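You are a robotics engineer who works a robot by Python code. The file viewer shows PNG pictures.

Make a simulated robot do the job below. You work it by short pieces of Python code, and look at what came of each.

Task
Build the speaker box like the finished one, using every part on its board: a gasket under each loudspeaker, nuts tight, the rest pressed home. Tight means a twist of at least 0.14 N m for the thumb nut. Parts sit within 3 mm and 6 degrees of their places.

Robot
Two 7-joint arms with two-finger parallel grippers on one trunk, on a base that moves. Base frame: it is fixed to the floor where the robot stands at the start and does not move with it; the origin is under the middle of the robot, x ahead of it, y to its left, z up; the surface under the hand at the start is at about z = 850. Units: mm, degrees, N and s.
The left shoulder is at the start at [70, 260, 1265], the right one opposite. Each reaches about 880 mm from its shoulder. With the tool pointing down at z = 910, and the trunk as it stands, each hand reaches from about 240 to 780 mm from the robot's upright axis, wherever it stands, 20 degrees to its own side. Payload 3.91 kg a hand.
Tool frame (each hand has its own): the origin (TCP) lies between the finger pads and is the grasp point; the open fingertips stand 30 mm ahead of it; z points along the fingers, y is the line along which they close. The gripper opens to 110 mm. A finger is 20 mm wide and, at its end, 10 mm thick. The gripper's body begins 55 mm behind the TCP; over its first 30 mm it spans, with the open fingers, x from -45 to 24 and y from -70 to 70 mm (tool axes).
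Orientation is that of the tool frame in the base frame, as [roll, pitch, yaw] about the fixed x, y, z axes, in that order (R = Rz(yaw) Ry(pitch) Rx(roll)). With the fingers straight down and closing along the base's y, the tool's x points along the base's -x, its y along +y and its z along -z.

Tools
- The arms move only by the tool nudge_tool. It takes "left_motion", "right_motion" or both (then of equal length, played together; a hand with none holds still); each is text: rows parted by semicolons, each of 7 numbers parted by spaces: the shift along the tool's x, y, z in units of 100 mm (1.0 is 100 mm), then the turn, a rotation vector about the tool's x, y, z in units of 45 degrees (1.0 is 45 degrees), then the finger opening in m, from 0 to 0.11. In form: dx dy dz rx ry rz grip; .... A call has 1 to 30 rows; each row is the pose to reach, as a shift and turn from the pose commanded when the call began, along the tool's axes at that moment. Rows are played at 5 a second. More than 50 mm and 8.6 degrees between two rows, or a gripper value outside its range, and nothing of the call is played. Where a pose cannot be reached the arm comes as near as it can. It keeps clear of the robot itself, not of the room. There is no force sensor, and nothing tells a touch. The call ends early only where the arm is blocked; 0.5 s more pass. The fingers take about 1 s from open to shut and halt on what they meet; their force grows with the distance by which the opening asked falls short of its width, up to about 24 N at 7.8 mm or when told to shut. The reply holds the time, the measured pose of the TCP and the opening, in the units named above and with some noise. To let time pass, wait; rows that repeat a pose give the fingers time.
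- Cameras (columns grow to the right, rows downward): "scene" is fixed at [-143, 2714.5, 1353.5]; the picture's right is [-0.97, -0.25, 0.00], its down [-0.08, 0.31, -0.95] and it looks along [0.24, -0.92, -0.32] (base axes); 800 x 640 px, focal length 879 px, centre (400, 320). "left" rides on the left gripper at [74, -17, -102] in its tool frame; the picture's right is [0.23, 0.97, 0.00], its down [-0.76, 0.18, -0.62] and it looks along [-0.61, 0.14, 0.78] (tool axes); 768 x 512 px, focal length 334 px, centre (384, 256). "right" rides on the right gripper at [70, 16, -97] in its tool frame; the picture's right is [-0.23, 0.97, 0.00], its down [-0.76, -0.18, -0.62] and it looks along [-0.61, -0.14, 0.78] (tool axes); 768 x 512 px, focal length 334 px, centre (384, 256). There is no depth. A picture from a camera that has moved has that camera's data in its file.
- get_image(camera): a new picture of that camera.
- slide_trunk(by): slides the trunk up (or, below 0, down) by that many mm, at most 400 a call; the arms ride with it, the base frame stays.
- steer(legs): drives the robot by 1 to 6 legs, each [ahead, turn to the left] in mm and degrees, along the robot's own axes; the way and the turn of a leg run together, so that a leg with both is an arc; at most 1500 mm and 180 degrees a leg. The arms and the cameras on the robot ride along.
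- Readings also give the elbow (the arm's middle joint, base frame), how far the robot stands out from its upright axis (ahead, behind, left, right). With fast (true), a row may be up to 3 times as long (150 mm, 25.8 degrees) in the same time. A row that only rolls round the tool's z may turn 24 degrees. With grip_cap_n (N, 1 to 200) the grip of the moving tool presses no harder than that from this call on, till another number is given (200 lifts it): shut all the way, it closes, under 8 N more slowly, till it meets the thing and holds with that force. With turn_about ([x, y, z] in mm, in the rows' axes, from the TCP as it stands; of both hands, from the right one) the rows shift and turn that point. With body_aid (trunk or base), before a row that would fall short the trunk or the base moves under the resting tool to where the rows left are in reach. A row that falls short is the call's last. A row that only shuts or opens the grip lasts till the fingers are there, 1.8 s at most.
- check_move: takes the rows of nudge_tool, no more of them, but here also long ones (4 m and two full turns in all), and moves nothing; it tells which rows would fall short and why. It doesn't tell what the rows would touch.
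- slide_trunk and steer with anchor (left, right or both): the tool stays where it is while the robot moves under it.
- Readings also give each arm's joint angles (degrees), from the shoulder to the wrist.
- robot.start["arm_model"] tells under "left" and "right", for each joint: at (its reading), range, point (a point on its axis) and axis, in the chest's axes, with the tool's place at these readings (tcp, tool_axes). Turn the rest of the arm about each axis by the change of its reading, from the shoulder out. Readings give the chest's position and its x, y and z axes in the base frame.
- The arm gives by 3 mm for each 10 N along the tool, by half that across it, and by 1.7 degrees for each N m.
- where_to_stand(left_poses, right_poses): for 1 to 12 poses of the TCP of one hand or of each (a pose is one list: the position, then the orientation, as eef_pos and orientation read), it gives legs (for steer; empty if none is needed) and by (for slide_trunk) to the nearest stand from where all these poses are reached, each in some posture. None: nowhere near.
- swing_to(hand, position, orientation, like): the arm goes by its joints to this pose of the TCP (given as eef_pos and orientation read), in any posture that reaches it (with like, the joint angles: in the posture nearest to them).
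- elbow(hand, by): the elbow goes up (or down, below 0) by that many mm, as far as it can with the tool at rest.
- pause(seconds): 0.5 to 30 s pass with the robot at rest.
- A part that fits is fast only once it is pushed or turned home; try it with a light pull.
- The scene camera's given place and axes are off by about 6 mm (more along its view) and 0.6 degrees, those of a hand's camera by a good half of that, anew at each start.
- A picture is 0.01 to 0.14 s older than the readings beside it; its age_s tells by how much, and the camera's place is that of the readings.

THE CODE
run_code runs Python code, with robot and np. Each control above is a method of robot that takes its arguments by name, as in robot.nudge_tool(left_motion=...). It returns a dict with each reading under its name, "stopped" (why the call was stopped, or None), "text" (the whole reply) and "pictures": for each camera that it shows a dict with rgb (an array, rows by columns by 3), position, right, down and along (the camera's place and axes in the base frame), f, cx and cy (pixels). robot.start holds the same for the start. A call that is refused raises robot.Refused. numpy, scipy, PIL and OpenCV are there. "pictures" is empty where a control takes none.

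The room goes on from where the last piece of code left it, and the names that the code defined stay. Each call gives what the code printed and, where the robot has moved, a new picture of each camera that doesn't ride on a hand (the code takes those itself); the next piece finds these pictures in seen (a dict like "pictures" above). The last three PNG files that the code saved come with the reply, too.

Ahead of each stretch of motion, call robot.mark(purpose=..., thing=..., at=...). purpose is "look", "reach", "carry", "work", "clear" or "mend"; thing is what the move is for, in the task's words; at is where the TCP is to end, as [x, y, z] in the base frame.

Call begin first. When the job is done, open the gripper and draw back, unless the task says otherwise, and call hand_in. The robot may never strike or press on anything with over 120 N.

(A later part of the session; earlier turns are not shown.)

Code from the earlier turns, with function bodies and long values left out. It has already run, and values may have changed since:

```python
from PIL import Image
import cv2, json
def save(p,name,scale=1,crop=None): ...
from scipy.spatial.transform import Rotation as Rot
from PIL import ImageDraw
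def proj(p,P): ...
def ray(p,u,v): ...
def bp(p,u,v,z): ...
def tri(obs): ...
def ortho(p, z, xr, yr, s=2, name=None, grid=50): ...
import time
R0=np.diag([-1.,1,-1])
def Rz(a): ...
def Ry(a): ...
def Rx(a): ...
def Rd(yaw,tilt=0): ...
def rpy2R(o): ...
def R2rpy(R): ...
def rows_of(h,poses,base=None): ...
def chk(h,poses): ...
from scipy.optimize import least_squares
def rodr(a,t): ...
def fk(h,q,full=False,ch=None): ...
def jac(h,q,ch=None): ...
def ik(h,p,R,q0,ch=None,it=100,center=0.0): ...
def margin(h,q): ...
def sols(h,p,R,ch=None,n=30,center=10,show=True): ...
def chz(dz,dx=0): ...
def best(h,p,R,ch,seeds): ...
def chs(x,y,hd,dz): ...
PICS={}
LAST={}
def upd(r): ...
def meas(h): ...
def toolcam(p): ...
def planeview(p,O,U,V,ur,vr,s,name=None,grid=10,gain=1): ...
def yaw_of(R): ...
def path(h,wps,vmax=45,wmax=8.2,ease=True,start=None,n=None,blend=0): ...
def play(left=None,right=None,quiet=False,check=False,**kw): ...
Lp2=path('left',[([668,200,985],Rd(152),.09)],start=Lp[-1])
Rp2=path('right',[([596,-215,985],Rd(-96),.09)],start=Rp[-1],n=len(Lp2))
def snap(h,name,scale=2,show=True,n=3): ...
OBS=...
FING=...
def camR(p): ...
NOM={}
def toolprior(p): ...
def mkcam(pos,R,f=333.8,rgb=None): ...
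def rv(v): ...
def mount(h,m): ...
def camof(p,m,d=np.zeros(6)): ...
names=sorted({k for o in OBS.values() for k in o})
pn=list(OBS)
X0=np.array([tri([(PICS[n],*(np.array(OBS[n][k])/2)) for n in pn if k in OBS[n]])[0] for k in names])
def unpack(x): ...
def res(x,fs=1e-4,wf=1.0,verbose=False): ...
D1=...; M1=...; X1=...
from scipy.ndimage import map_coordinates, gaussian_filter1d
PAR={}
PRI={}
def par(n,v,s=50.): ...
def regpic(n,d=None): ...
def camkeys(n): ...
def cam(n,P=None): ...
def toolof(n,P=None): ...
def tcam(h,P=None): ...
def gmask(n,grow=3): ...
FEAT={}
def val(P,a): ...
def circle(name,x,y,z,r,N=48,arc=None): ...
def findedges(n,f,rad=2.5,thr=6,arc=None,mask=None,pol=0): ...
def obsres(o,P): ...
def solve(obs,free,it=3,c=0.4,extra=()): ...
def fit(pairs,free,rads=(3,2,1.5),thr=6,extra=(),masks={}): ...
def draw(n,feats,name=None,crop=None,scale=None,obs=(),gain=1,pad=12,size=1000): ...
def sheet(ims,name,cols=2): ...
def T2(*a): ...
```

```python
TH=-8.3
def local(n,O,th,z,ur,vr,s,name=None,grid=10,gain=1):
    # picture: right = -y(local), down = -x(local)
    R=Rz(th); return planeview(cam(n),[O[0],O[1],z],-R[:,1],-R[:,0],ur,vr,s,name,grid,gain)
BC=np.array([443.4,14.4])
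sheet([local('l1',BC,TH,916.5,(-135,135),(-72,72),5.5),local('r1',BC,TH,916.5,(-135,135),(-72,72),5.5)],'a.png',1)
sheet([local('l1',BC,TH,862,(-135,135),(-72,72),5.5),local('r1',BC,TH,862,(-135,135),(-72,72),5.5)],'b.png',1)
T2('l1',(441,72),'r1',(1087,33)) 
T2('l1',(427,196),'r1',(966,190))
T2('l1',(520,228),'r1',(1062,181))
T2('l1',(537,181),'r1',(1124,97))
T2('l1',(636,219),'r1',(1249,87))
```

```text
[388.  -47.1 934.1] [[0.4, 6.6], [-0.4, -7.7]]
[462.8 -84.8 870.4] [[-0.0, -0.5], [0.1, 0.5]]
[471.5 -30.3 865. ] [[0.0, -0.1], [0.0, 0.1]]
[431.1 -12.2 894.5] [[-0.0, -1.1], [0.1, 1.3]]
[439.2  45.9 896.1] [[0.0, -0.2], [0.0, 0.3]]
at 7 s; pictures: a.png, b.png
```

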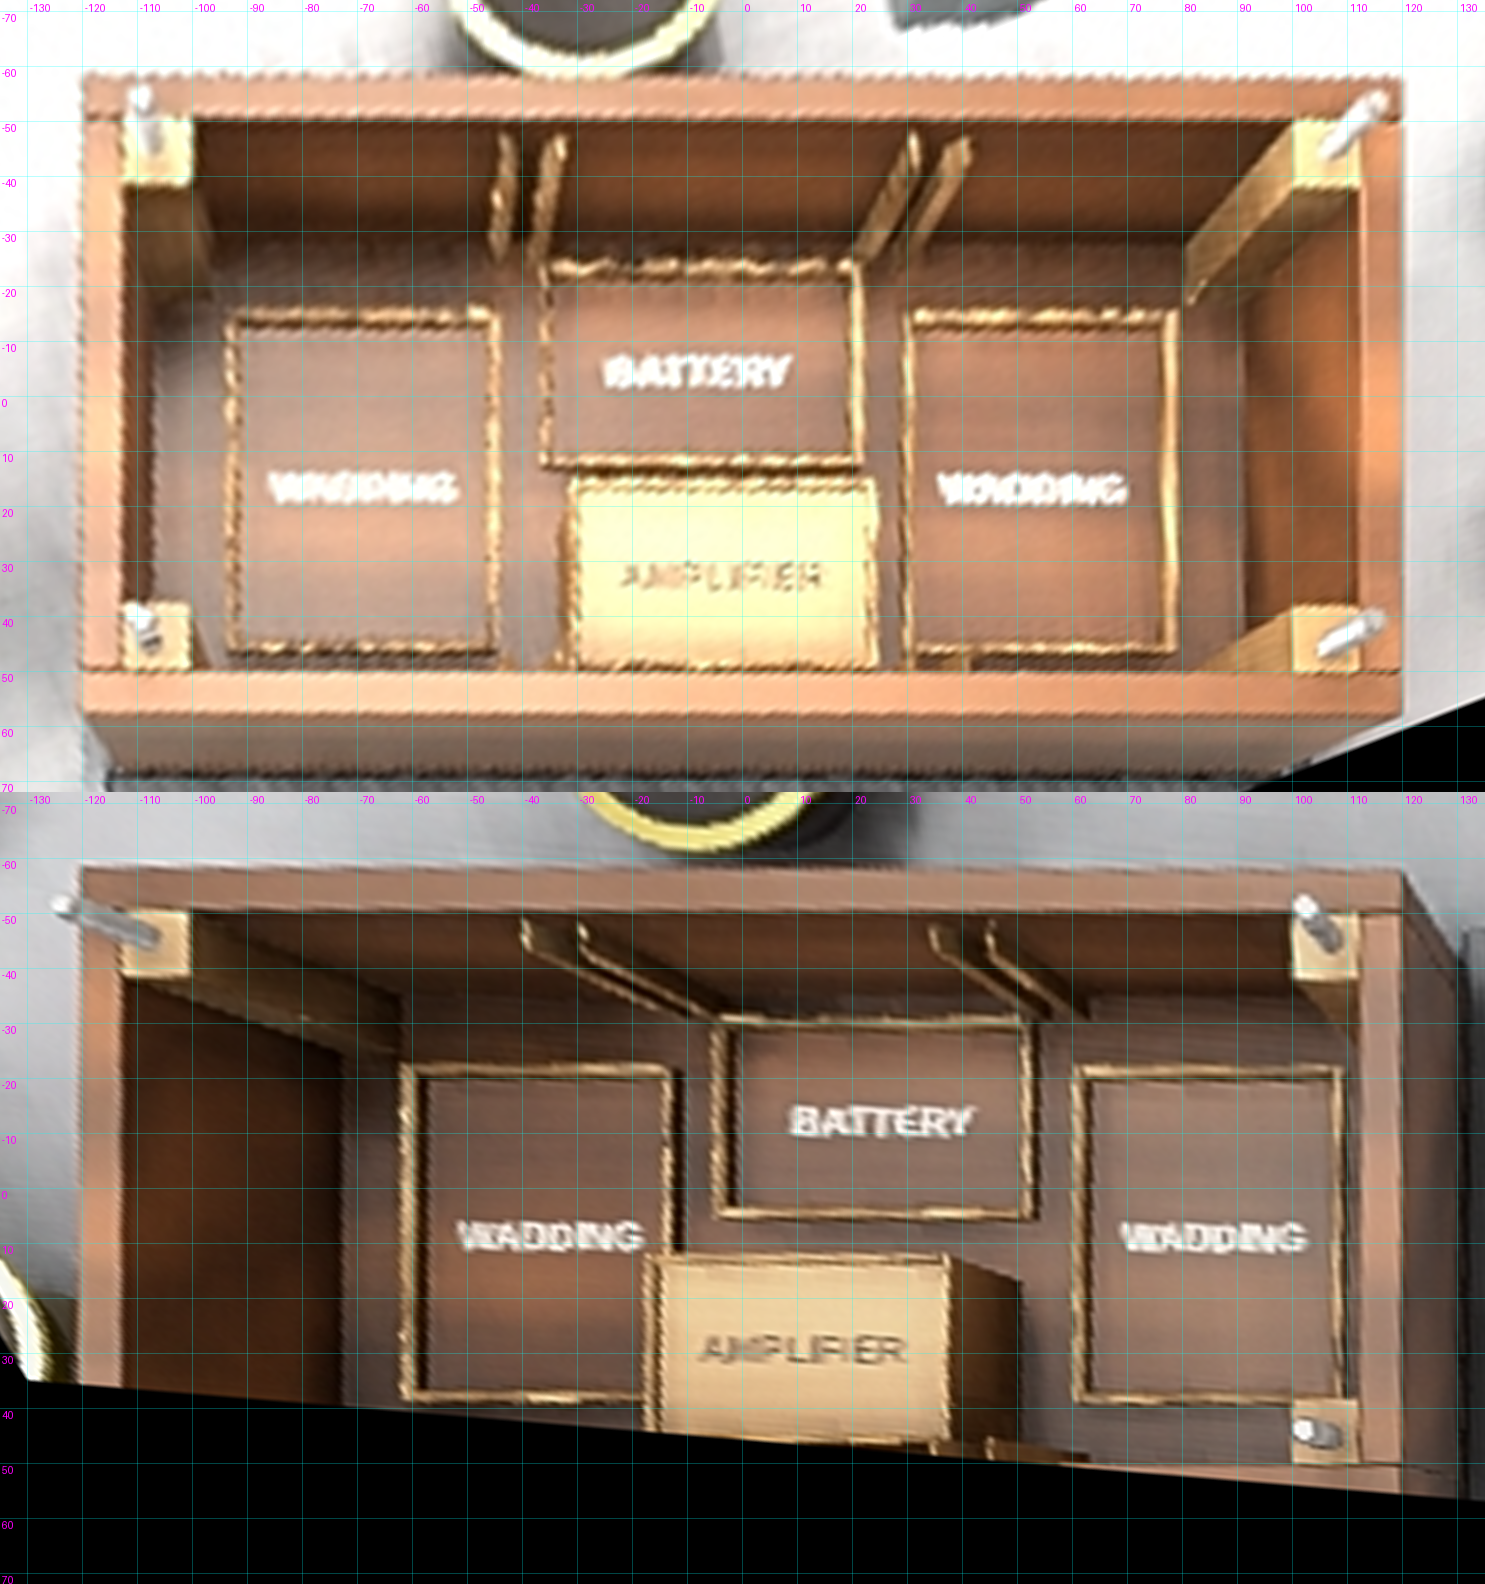

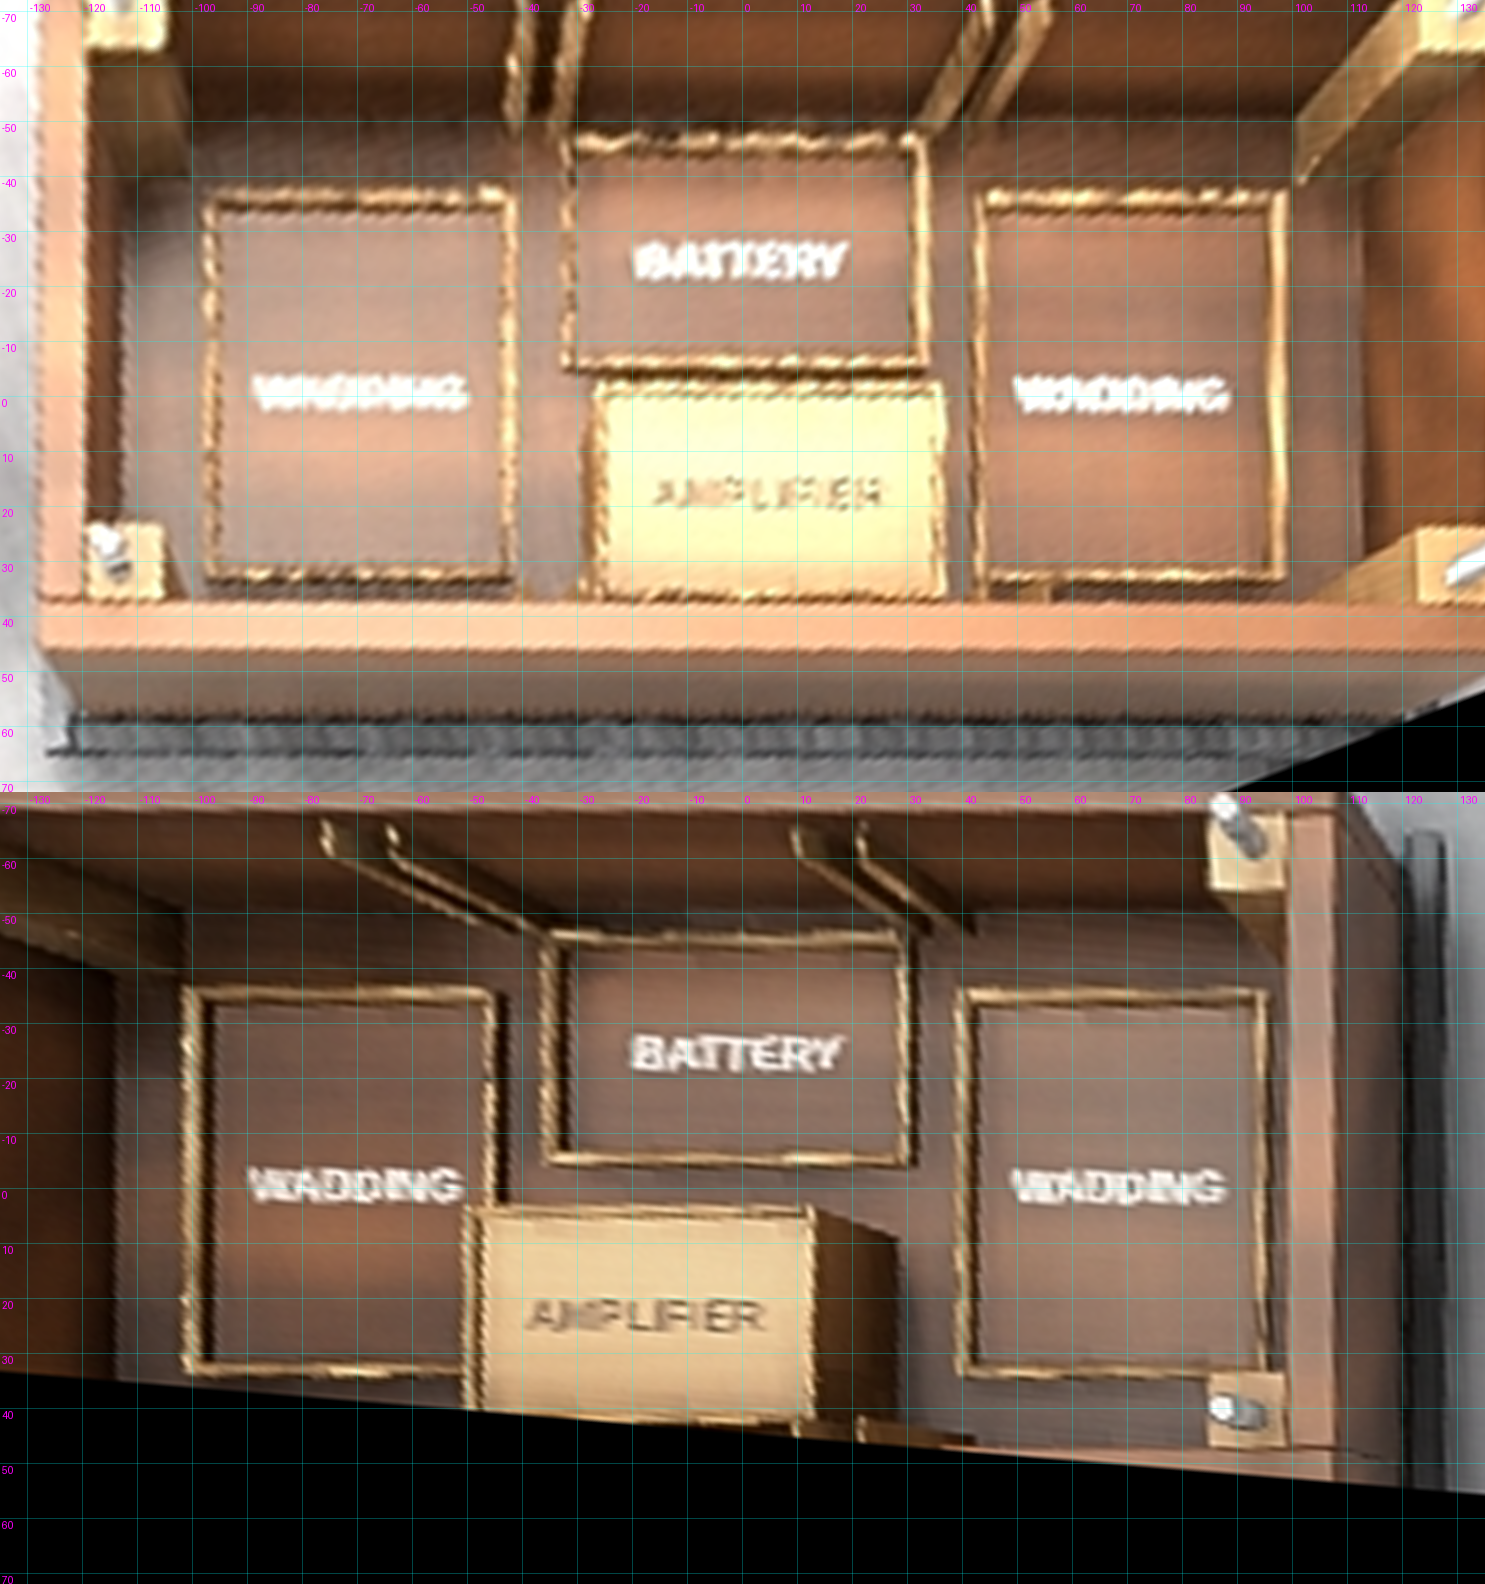

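```python
def body(name,x,y,z,yaw,s=(20,20,20,10)):
    for k,v,ss in zip('xyzw',(x,y,z,yaw),s): par(name+'_'+k,v,ss)
def bpose(P,b,n=None):
    R=Rz(P[b+'_w'])
    if b+'_rx' in P: R=rv([P[b+'_rx'],P[b+'_ry'],0])@R
    t=np.array([P[b+'_x'],P[b+'_y'],P[b+'_z']])
    if b in HELD:   # pose in the upright tool frame (tool axes times R0)
        p,Rt=toolof(n,P); Ru=Rt@R0; return p+Ru@t,Ru@R
    return t,R
HELD=set()
def bkeys(b): return [b+'_'+k for k in('x','y','z','w','rx','ry') if b+'_'+k in PAR]
def ev(P,a):
    if isinstance(a,str): return -P[a[1:]] if a[0]=='-' else P[a]
    if isinstance(a,tuple): return sum(ev(P,b) for b in a)
    return a
def ks(*A):
    o=[]
    for a in A:
        if isinstance(a,str): o.append(a.lstrip('-'))
        elif isinstance(a,tuple): o+=ks(*a)
    return o
def bcirc(name,b,x,y,z,r,N=48,arc=None,pol=0):
    t=np.linspace(0,2*np.pi,N,endpoint=False); U=np.stack([np.cos(t),np.sin(t),0*t],1); Tn=np.stack([-np.sin(t),np.cos(t),0*t],1)
    def fn(P,n):
        o,R=bpose(P,b,n); return o+(np.array([ev(P,x),ev(P,y),ev(P,z)])+ev(P,r)*U)@R.T,Tn@R.T
    FEAT[name]=dict(keys=bkeys(b)+ks(x,y,z,r),fn=fn,arc=arc,pol=pol,tool=b in HELD); return name
def bseg(name,b,A,B,N=24,m=0.08,arc=None,pol=0):
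    t=np.linspace(m,1-m,N)[:,None]
    def fn(P,n):
        o,R=bpose(P,b,n); a=np.array([ev(P,v) for v in A],float); c=np.array([ev(P,v) for v in B],float)
        return o+(a+(c-a)*t)@R.T,np.tile(R@(c-a)/np.linalg.norm(c-a),(N,1))
    FEAT[name]=dict(keys=bkeys(b)+ks(*A,*B),fn=fn,arc=arc,pol=pol,tool=b in HELD); return name
def neg(a):
    if isinstance(a,str): return a[1:] if a[0]=='-' else '-'+a
    if isinstance(a,tuple): return tuple(neg(b) for b in a)
    return -a
def brect(name,b,cx,cy,z,hx,hy,N=24,m=0.08,arc=None):
    c=[((cx,hx),(cy,neg(hy))),((cx,hx),(cy,hy)),((cx,neg(hx)),(cy,hy)),((cx,neg(hx)),(cy,neg(hy)))]
    return [bseg(name+str(i),b,(*c[i],z),(*c[(i+1)%4],z),N,m,arc) for i in range(4)]
body('box',443.4,14.4,916.5,-8.3); par('box_hx',58,2);par('box_hy',120,2);par('box_ix',50,2);par('box_iy',112,2)
F_box=brect('boxo','box',0,0,0,'box_hx','box_hy',30)+brect('boxi','box',0,0,0,'box_ix','box_iy',30,0.16)
body('baf',775,158,876,-8.3)
for k,v in dict(bf_sy=67.5,bf_sr=25,bf_px=26,bf_pr=10.5,bf_kx=-26,bf_ky=16,bf_kr=3.8,bf_cx=45,bf_cy=107,bf_cr=2.5).items(): par(k,v,2)
def baffeats(b):
    return [bcirc(b+'_s1',b,0,'bf_sy',0,'bf_sr'),bcirc(b+'_s2',b,0,'-bf_sy',0,'bf_sr'),bcirc(b+'_p',b,'bf_px',0,0,'bf_pr',24),bcirc(b+'_k1',b,'bf_kx','bf_ky',0,'bf_kr',12),bcirc(b+'_k2',b,'bf_kx','-bf_ky',0,'bf_kr',12)]+\
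      [bcirc(b+'_c%d'%i,b,sx+'bf_cx',sy+'bf_cy',0,'bf_cr',12) for i,(sx,sy) in enumerate((('',''),('','-'),('-',''),('-','-')))]
F_baf=baffeats('baf')
F_nut=[]; par('nut_r',11,2); par('nut_ri',2.3,1)
for k in 'ABCD':
    X=X1[names.index('n'+k)]; body('n'+k,*X,0); F_nut+=[bcirc('n'+k+'o','n'+k,0,0,0,'nut_r',24,'far'),bcirc('n'+k+'i','n'+k,0,0,0,'nut_ri',12)]
par('g_ro',29.5,2);par('g_ri',25.5,2);body('g1',638.5,101.7,861.5,0);body('g2',627.5,24.1,861.5,0)
F_g=[bcirc(b+'o',b,0,0,0,'g_ro',48,'far') for b in('g1','g2')]+[bcirc(b+'i',b,0,0,0,'g_ri',48,'near') for b in('g1','g2')]
par('s_ro',29.5,2);par('s_ri',25,2);body('s1',440.5,199.8,885,0);body('s2',546.7,24.9,885,0)
F_s=[bcirc(b+'o',b,0,0,0,'s_ro',48,'far') for b in('s1','s2')]+[bcirc(b+'i',b,0,0,0,'s_ri',48) for b in('s1','s2')]
par('gr_r',31.5,2); body('grR',604,-131,860,0); body('grL',614.4,-53.7,860,0)
F_gr=[bcirc(b+'o',b,0,0,0,'gr_r',48,'far') for b in('grR','grL')]
par('k_r',9.5,2)
for k in('kR','kL'): body(k,*X1[names.index(k)],0)
F_k=[bcirc(b+'o',b,0,0,0,'k_r',24,'far') for b in('kR','kL')]
print([np.round(bp(cam('r3'),u/2,v/2,876),1) for u,v in((634,255),(830,213),(849,360),(676,391))])
print([np.round(bp(cam('l3'),u/2,v/2,876),1) for u,v in((683,205),(892,248),(848,396),(663,359))])
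T2('r3',(676,391),'r1',(751,394),'r2',(793,316))
T2('r3',(849,360),'r1',(757,470),'r2',(885,384))
ALLF=F_box+F_baf+F_nut+F_g+F_s+F_gr+F_k
sheet([draw(n,ALLF,crop=(0,0,768,380),scale=2) for n in('l1','r1','l2')],'a.png',1)
sheet([draw(n,ALLF,crop=(0,0,768,380),scale=2) for n in('r2','l3','r3')],'b.png',1)
```

```text
[array([ 564.3, -187.3,  876. ]), array([ 625.3, -195.3,  876. ]), array([ 618.6, -243.3,  876. ]), array([ 557.4, -235. ,  876. ])]
[array([698.1, 217.9, 876. ]), array([670.6, 161.6, 876. ]), array([625. , 183.6, 876. ]), array([654.5, 240.5, 876. ])]
[ 557.5 -234.1  876.4] [[-0.5, -0.7], [-0.3, 0.3], [-0.1, -0.0]]
[ 618.8 -243.6  875.9] [[0.4, 0.2], [0.5, -0.4], [-0.3, 0.6]]
at 7 s; pictures: none, as the robot has not moved
```

```python
import os
print(os.getcwd(),[(f,os.path.getsize(f),time.time()-os.path.getmtime(f)) for f in('a.png','b.png')])
t0=time.time()
pairs=[(n,f) for n in pn for f in ALLF]
free=[k for k in PAR if not k.endswith('m6') and not (k.endswith('_w') and not k.startswith(('box','baf')))]
obs,sd=fit(pairs,free,rads=(2.5,1.6,1.3))
print(time.time()-t0)
def rep(keys,sd): print(', '.join('%s %.2f(%.2f)'%(k,PAR[k],sd[k]) for k in keys if k in sd))
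rep([k for k in free if '_d' not in k],sd)
for n in pn: print(n,np.round([PAR[n+'_d%d'%i] for i in range(6)],2),'rms',np.round(np.median(np.abs(np.concatenate([o['r'] for o in obs if o['n']==n]))),2))
sheet([draw(n,ALLF,crop=(0,0,768,340),scale=2) for n in('l1','r1')],'fit1.png',1)
sheet([draw(n,ALLF,crop=(0,0,768,340),scale=2) for n in('l2','r2')],'fit2.png',1)
sheet([draw(n,ALLF,crop=(0,0,768,340),scale=2) for n in('l3','r3')],'fit3.png',1)
```

```text
/workdir/runs/start0 [('a.png', 3047729, 11.116682529449463), ('b.png', 2599168, 9.752708196640015)]
3.3915152549743652
left_m0 -2.45(0.43), left_m1 1.76(0.47), left_m2 8.12(3.91), left_m3 -0.16(0.06), left_m4 -0.45(0.07), left_m5 -0.18(0.07), right_m0 9.72(0.47), right_m1 4.60(0.57), right_m2 -7.53(3.91), right_m3 -0.13(0.07), right_m4 -0.06(0.08), right_m5 -0.08(0.07), box_x 443.44(0.31), box_y 15.01(0.32), box_z 916.65(3.88), box_w -8.39(0.07), box_hx 57.71(0.07), box_hy 119.77(0.14), box_ix 50.17(0.06), box_iy 112.18(0.13), baf_x 774.13(0.58), baf_y 157.20(0.48), baf_z 876.88(3.90), baf_w -8.45(0.09), bf_sy 67.60(0.14), bf_sr 24.91(0.07), bf_px 25.97(0.13), bf_pr 10.62(0.07), bf_kx -26.80(0.14), bf_ky 15.91(0.11), bf_kr 3.75(0.08), bf_cx 44.93(0.26), bf_cy 106.55(0.25), bf_cr 2.62(0.05), nut_r 10.73(0.04), nut_ri 2.62(0.04), nA_x 409.40(0.41), nA_y -162.21(0.40), nA_z 867.14(3.89), nB_x 473.30(0.46), nB_y -242.62(0.44), nB_z 867.11(3.89), nC_x 483.72(0.41), nC_y -173.28(0.39), nC_z 867.29(3.89), nD_x 797.27(1.05), nD_y -37.61(0.55), nD_z 868.12(3.99), g_ro 29.27(0.08), g_ri 25.35(0.07), g1_x 639.88(0.39), g1_y 102.18(0.36), g1_z 860.06(3.89), g2_x 628.32(0.38), g2_y 25.01(0.37), g2_z 860.94(3.89), s_ro 28.98(0.05), s_ri 24.69(0.04), s1_x 441.88(0.38), s1_y 200.30(0.37), s1_z 886.15(3.88), s2_x 547.74(0.34), s2_y 25.97(0.32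), s2_z 886.15(3.88), gr_r 30.79(0.09), grR_x 604.44(0.43), grR_y -131.02(0.39), grR_z 861.85(3.90), grL_x 615.90(0.44), grL_y -52.07(0.39), grL_z 861.39(3.90), k_r 9.89(0.10), kR_x 564.34(0.51), kR_y -278.59(0.50), kR_z 868.43(3.90), kL_x 562.56(0.41), kL_y 204.07(0.39), kL_z 869.60(3.89)
l0 [-0.75 -0.48  0.1   0.04  0.02 -0.01] rms 0.13
l1 [ 0.75  0.29 -0.42 -0.06 -0.04 -0.01] rms 0.17
r0 [-0.58  0.16  0.07  0.04 -0.03  0.03] rms 0.13
r1 [ 0.71 -0.18  0.01 -0.05 -0.03  0.01] rms 0.14
l2 [ 0.02  0.11  0.78  0.01  0.03 -0.07] rms 0.1
r2 [ 0.1   0.34  0.    0.    0.01 -0.03] rms 0.11
l3 [ 0.02 -0.22 -0.47 -0.   -0.02  0.09] rms 0.18
r3 [-0.28 -0.02 -0.08  0.06 -0.02 -0.02] rms 0.12
at 7 s; pictures: fit1.png, fit2.png, fit3.png
```

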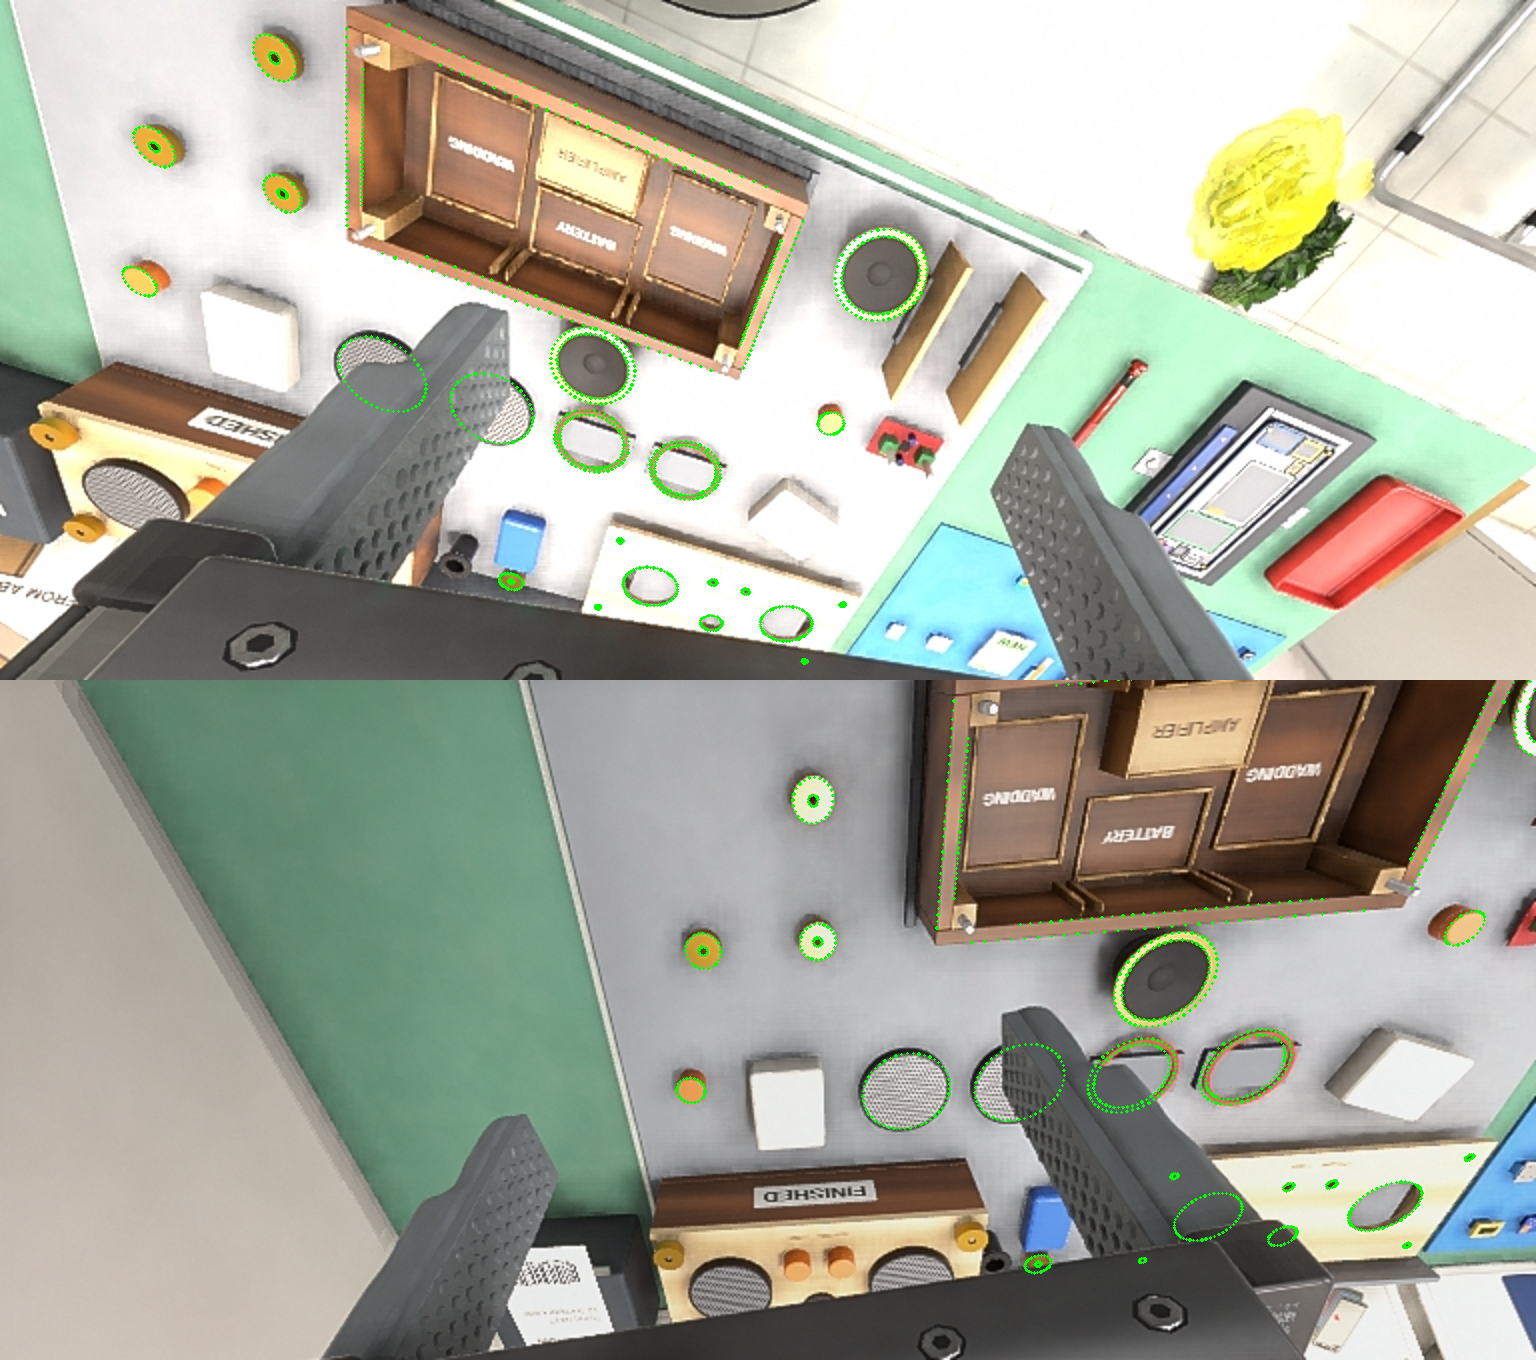

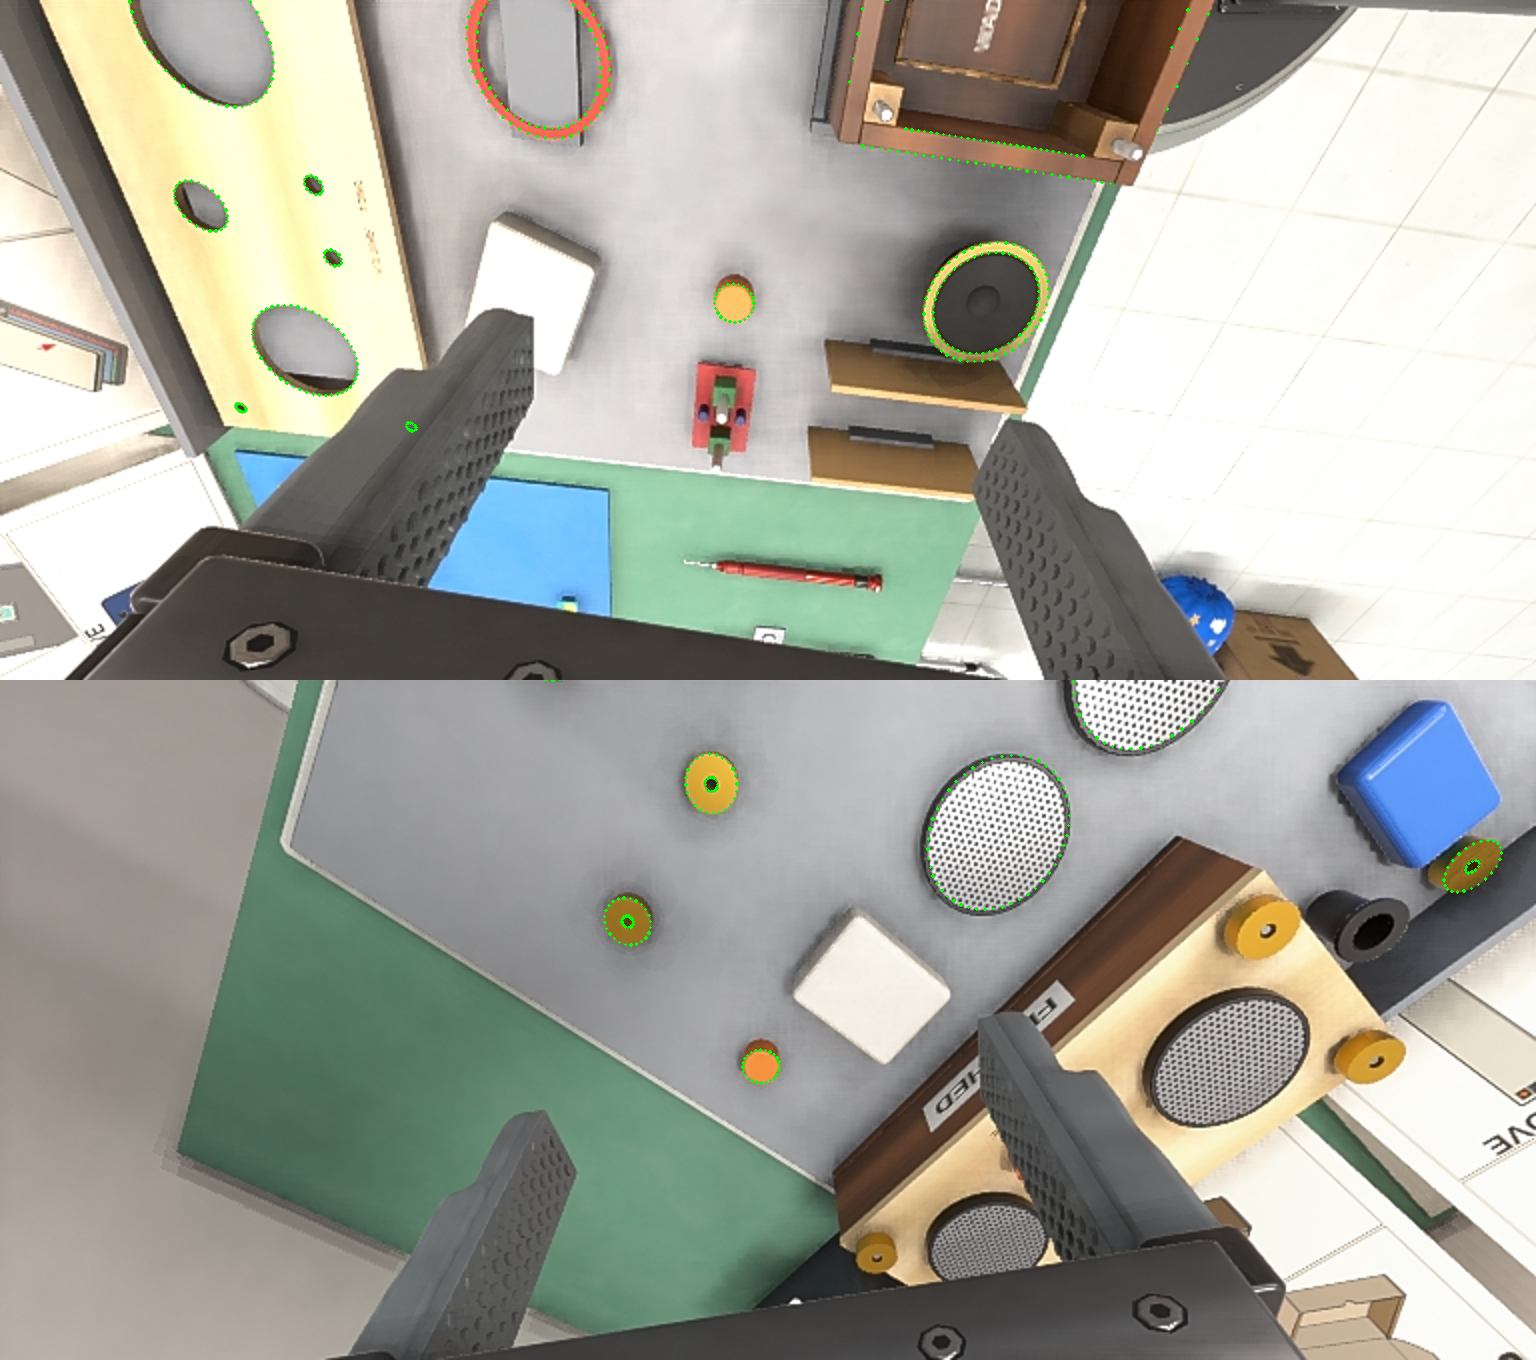

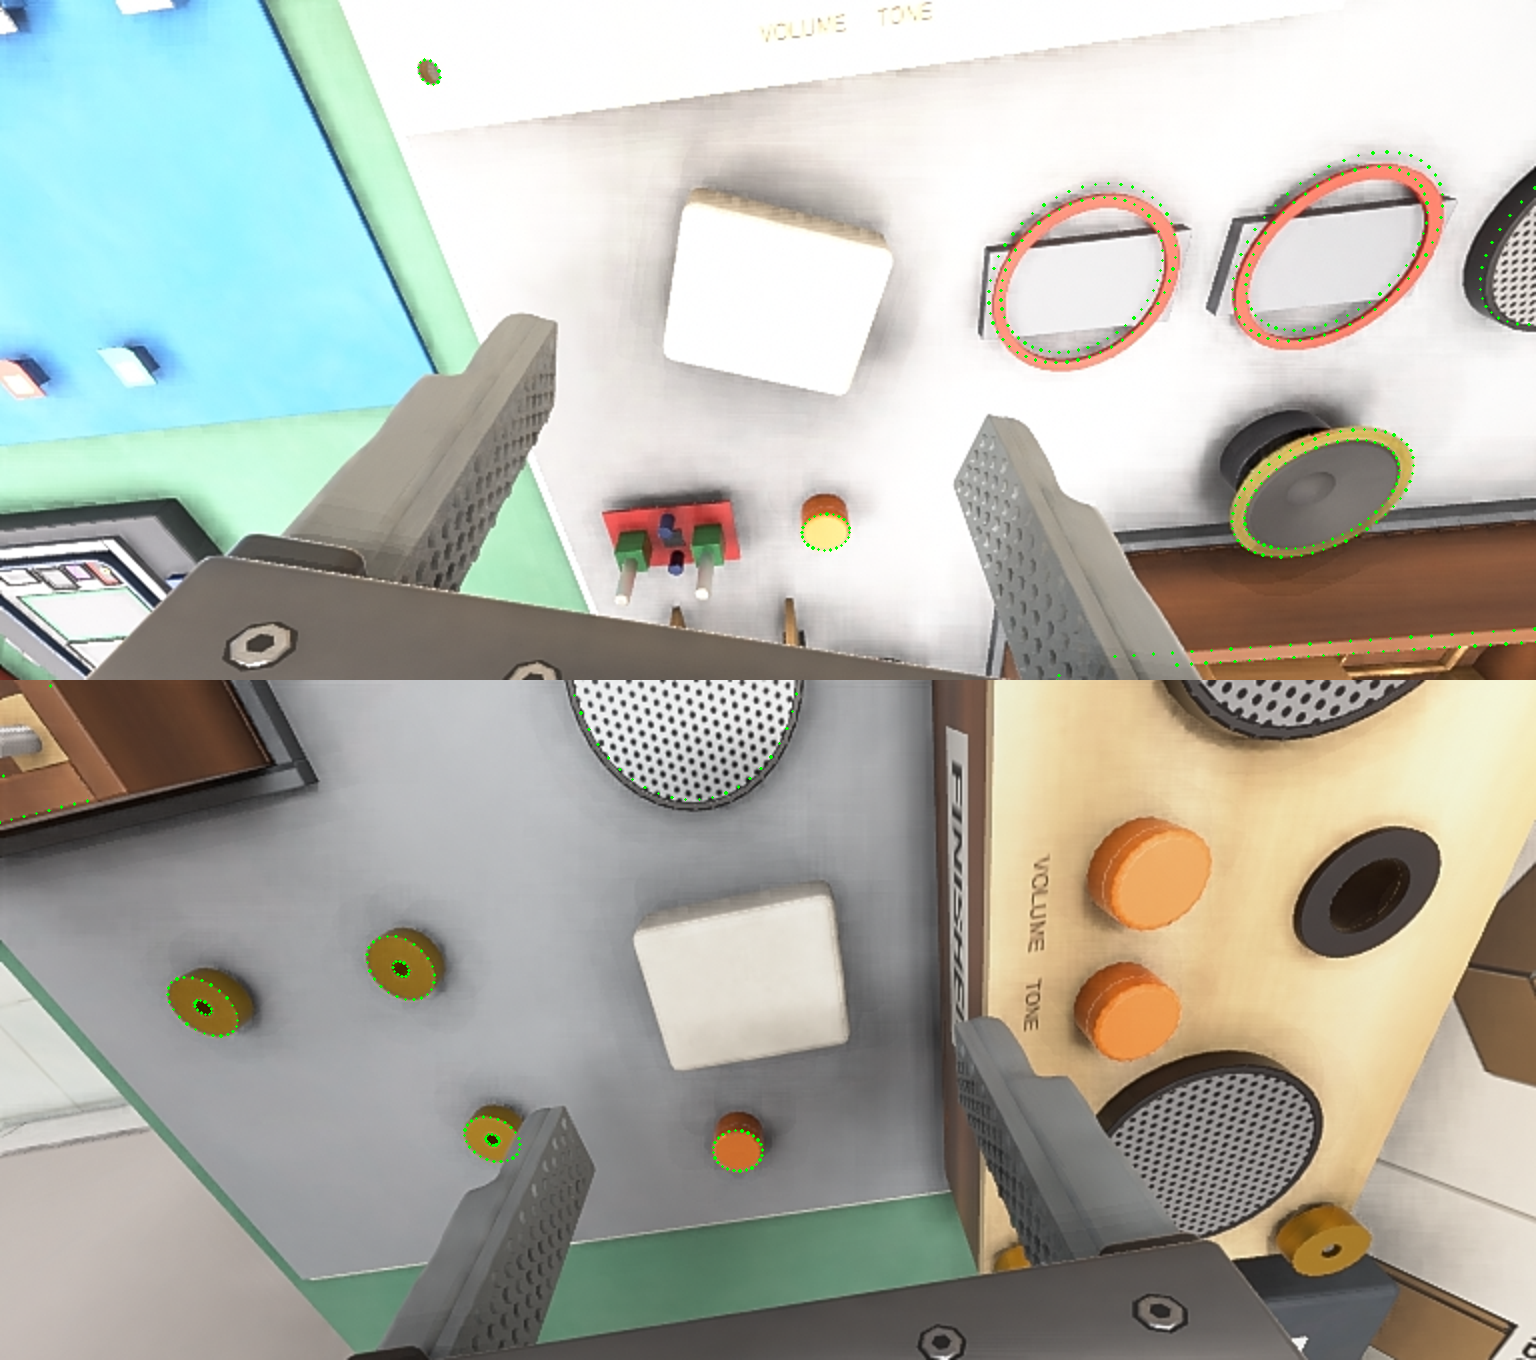

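```python
for n,g in dict(l0=110,l1=110,r0=110,r1=110,l2=100,r2=100,l3=90,r3=90).items(): PICS[n]['gw']=g
par('f_xn',10,0.5);par('f_xf',-10,0.5);par('f_dy',0,0.3)
def fseg(name,s,A,B,N=16):
    t=np.linspace(0,1,N)[:,None]
    def fn(P,n):
        p,R=toolof(n,P); y=s*(PICS[n]['gw']/2+P['f_dy'])
        a=np.array([ev(P,A[0]),y+s*A[1],A[2]]); c=np.array([ev(P,B[0]),y+s*B[1],B[2]])
        return p+(a+(c-a)*t)@R.T,np.tile(R@(c-a)/np.linalg.norm(c-a),(N,1))
    FEAT[name]=dict(keys=['f_xn','f_xf','f_dy'],fn=fn,tool=True,nomask=True); return name
F_f=[]
for s in(-1,1):
    F_f+=[fseg('ff%d'%s,s,('f_xf',0,-25),('f_xf',0,27)),fseg('ft%d'%s,s,(-8,0,30),(8,0,30),10),fseg('fn%d'%s,s,('f_xn',0,-35),('f_xn',0,27)),fseg('fe%d'%s,s,('f_xn',2,30),('f_xn',7,30),4)]
sheet([draw(n,F_f,crop=(210,140,570,340),scale=4.2,gain=1.3) for n in('l3','r3')],'fing.png',1)
for b in('g1','g2'): PAR[b+'_z']=863.5; PAR[b+'_x']-=1.3
PAR['gr_r']=32.5
for b in('grR','grL'): PAR[b+'_z']=863
obs,sd=fit([(n,f) for n in pn for f in F_g+F_gr],[b+'_'+k for b in('g1','g2','grR','grL') for k in'xyz'],rads=(5,3,2))
rep(PAR,sd)
sheet([draw('l3',F_g+F_gr,crop=(470,60,768,200),scale=5),draw('r2',F_gr,crop=(420,0,718,140),scale=5)],'g.png',1)
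```

```text
g1_x 638.31(0.05), g1_y 101.97(0.05), g1_z 863.99(0.08), g2_x 625.83(0.07), g2_y 25.40(0.08), g2_z 863.44(0.11), grR_x 604.21(0.06), grR_y -132.30(0.05), grR_z 862.25(0.15), grL_x 615.70(0.13), grL_y -53.23(0.12), grL_z 863.18(0.22)
at 7 s; pictures: fing.png, g.png
```

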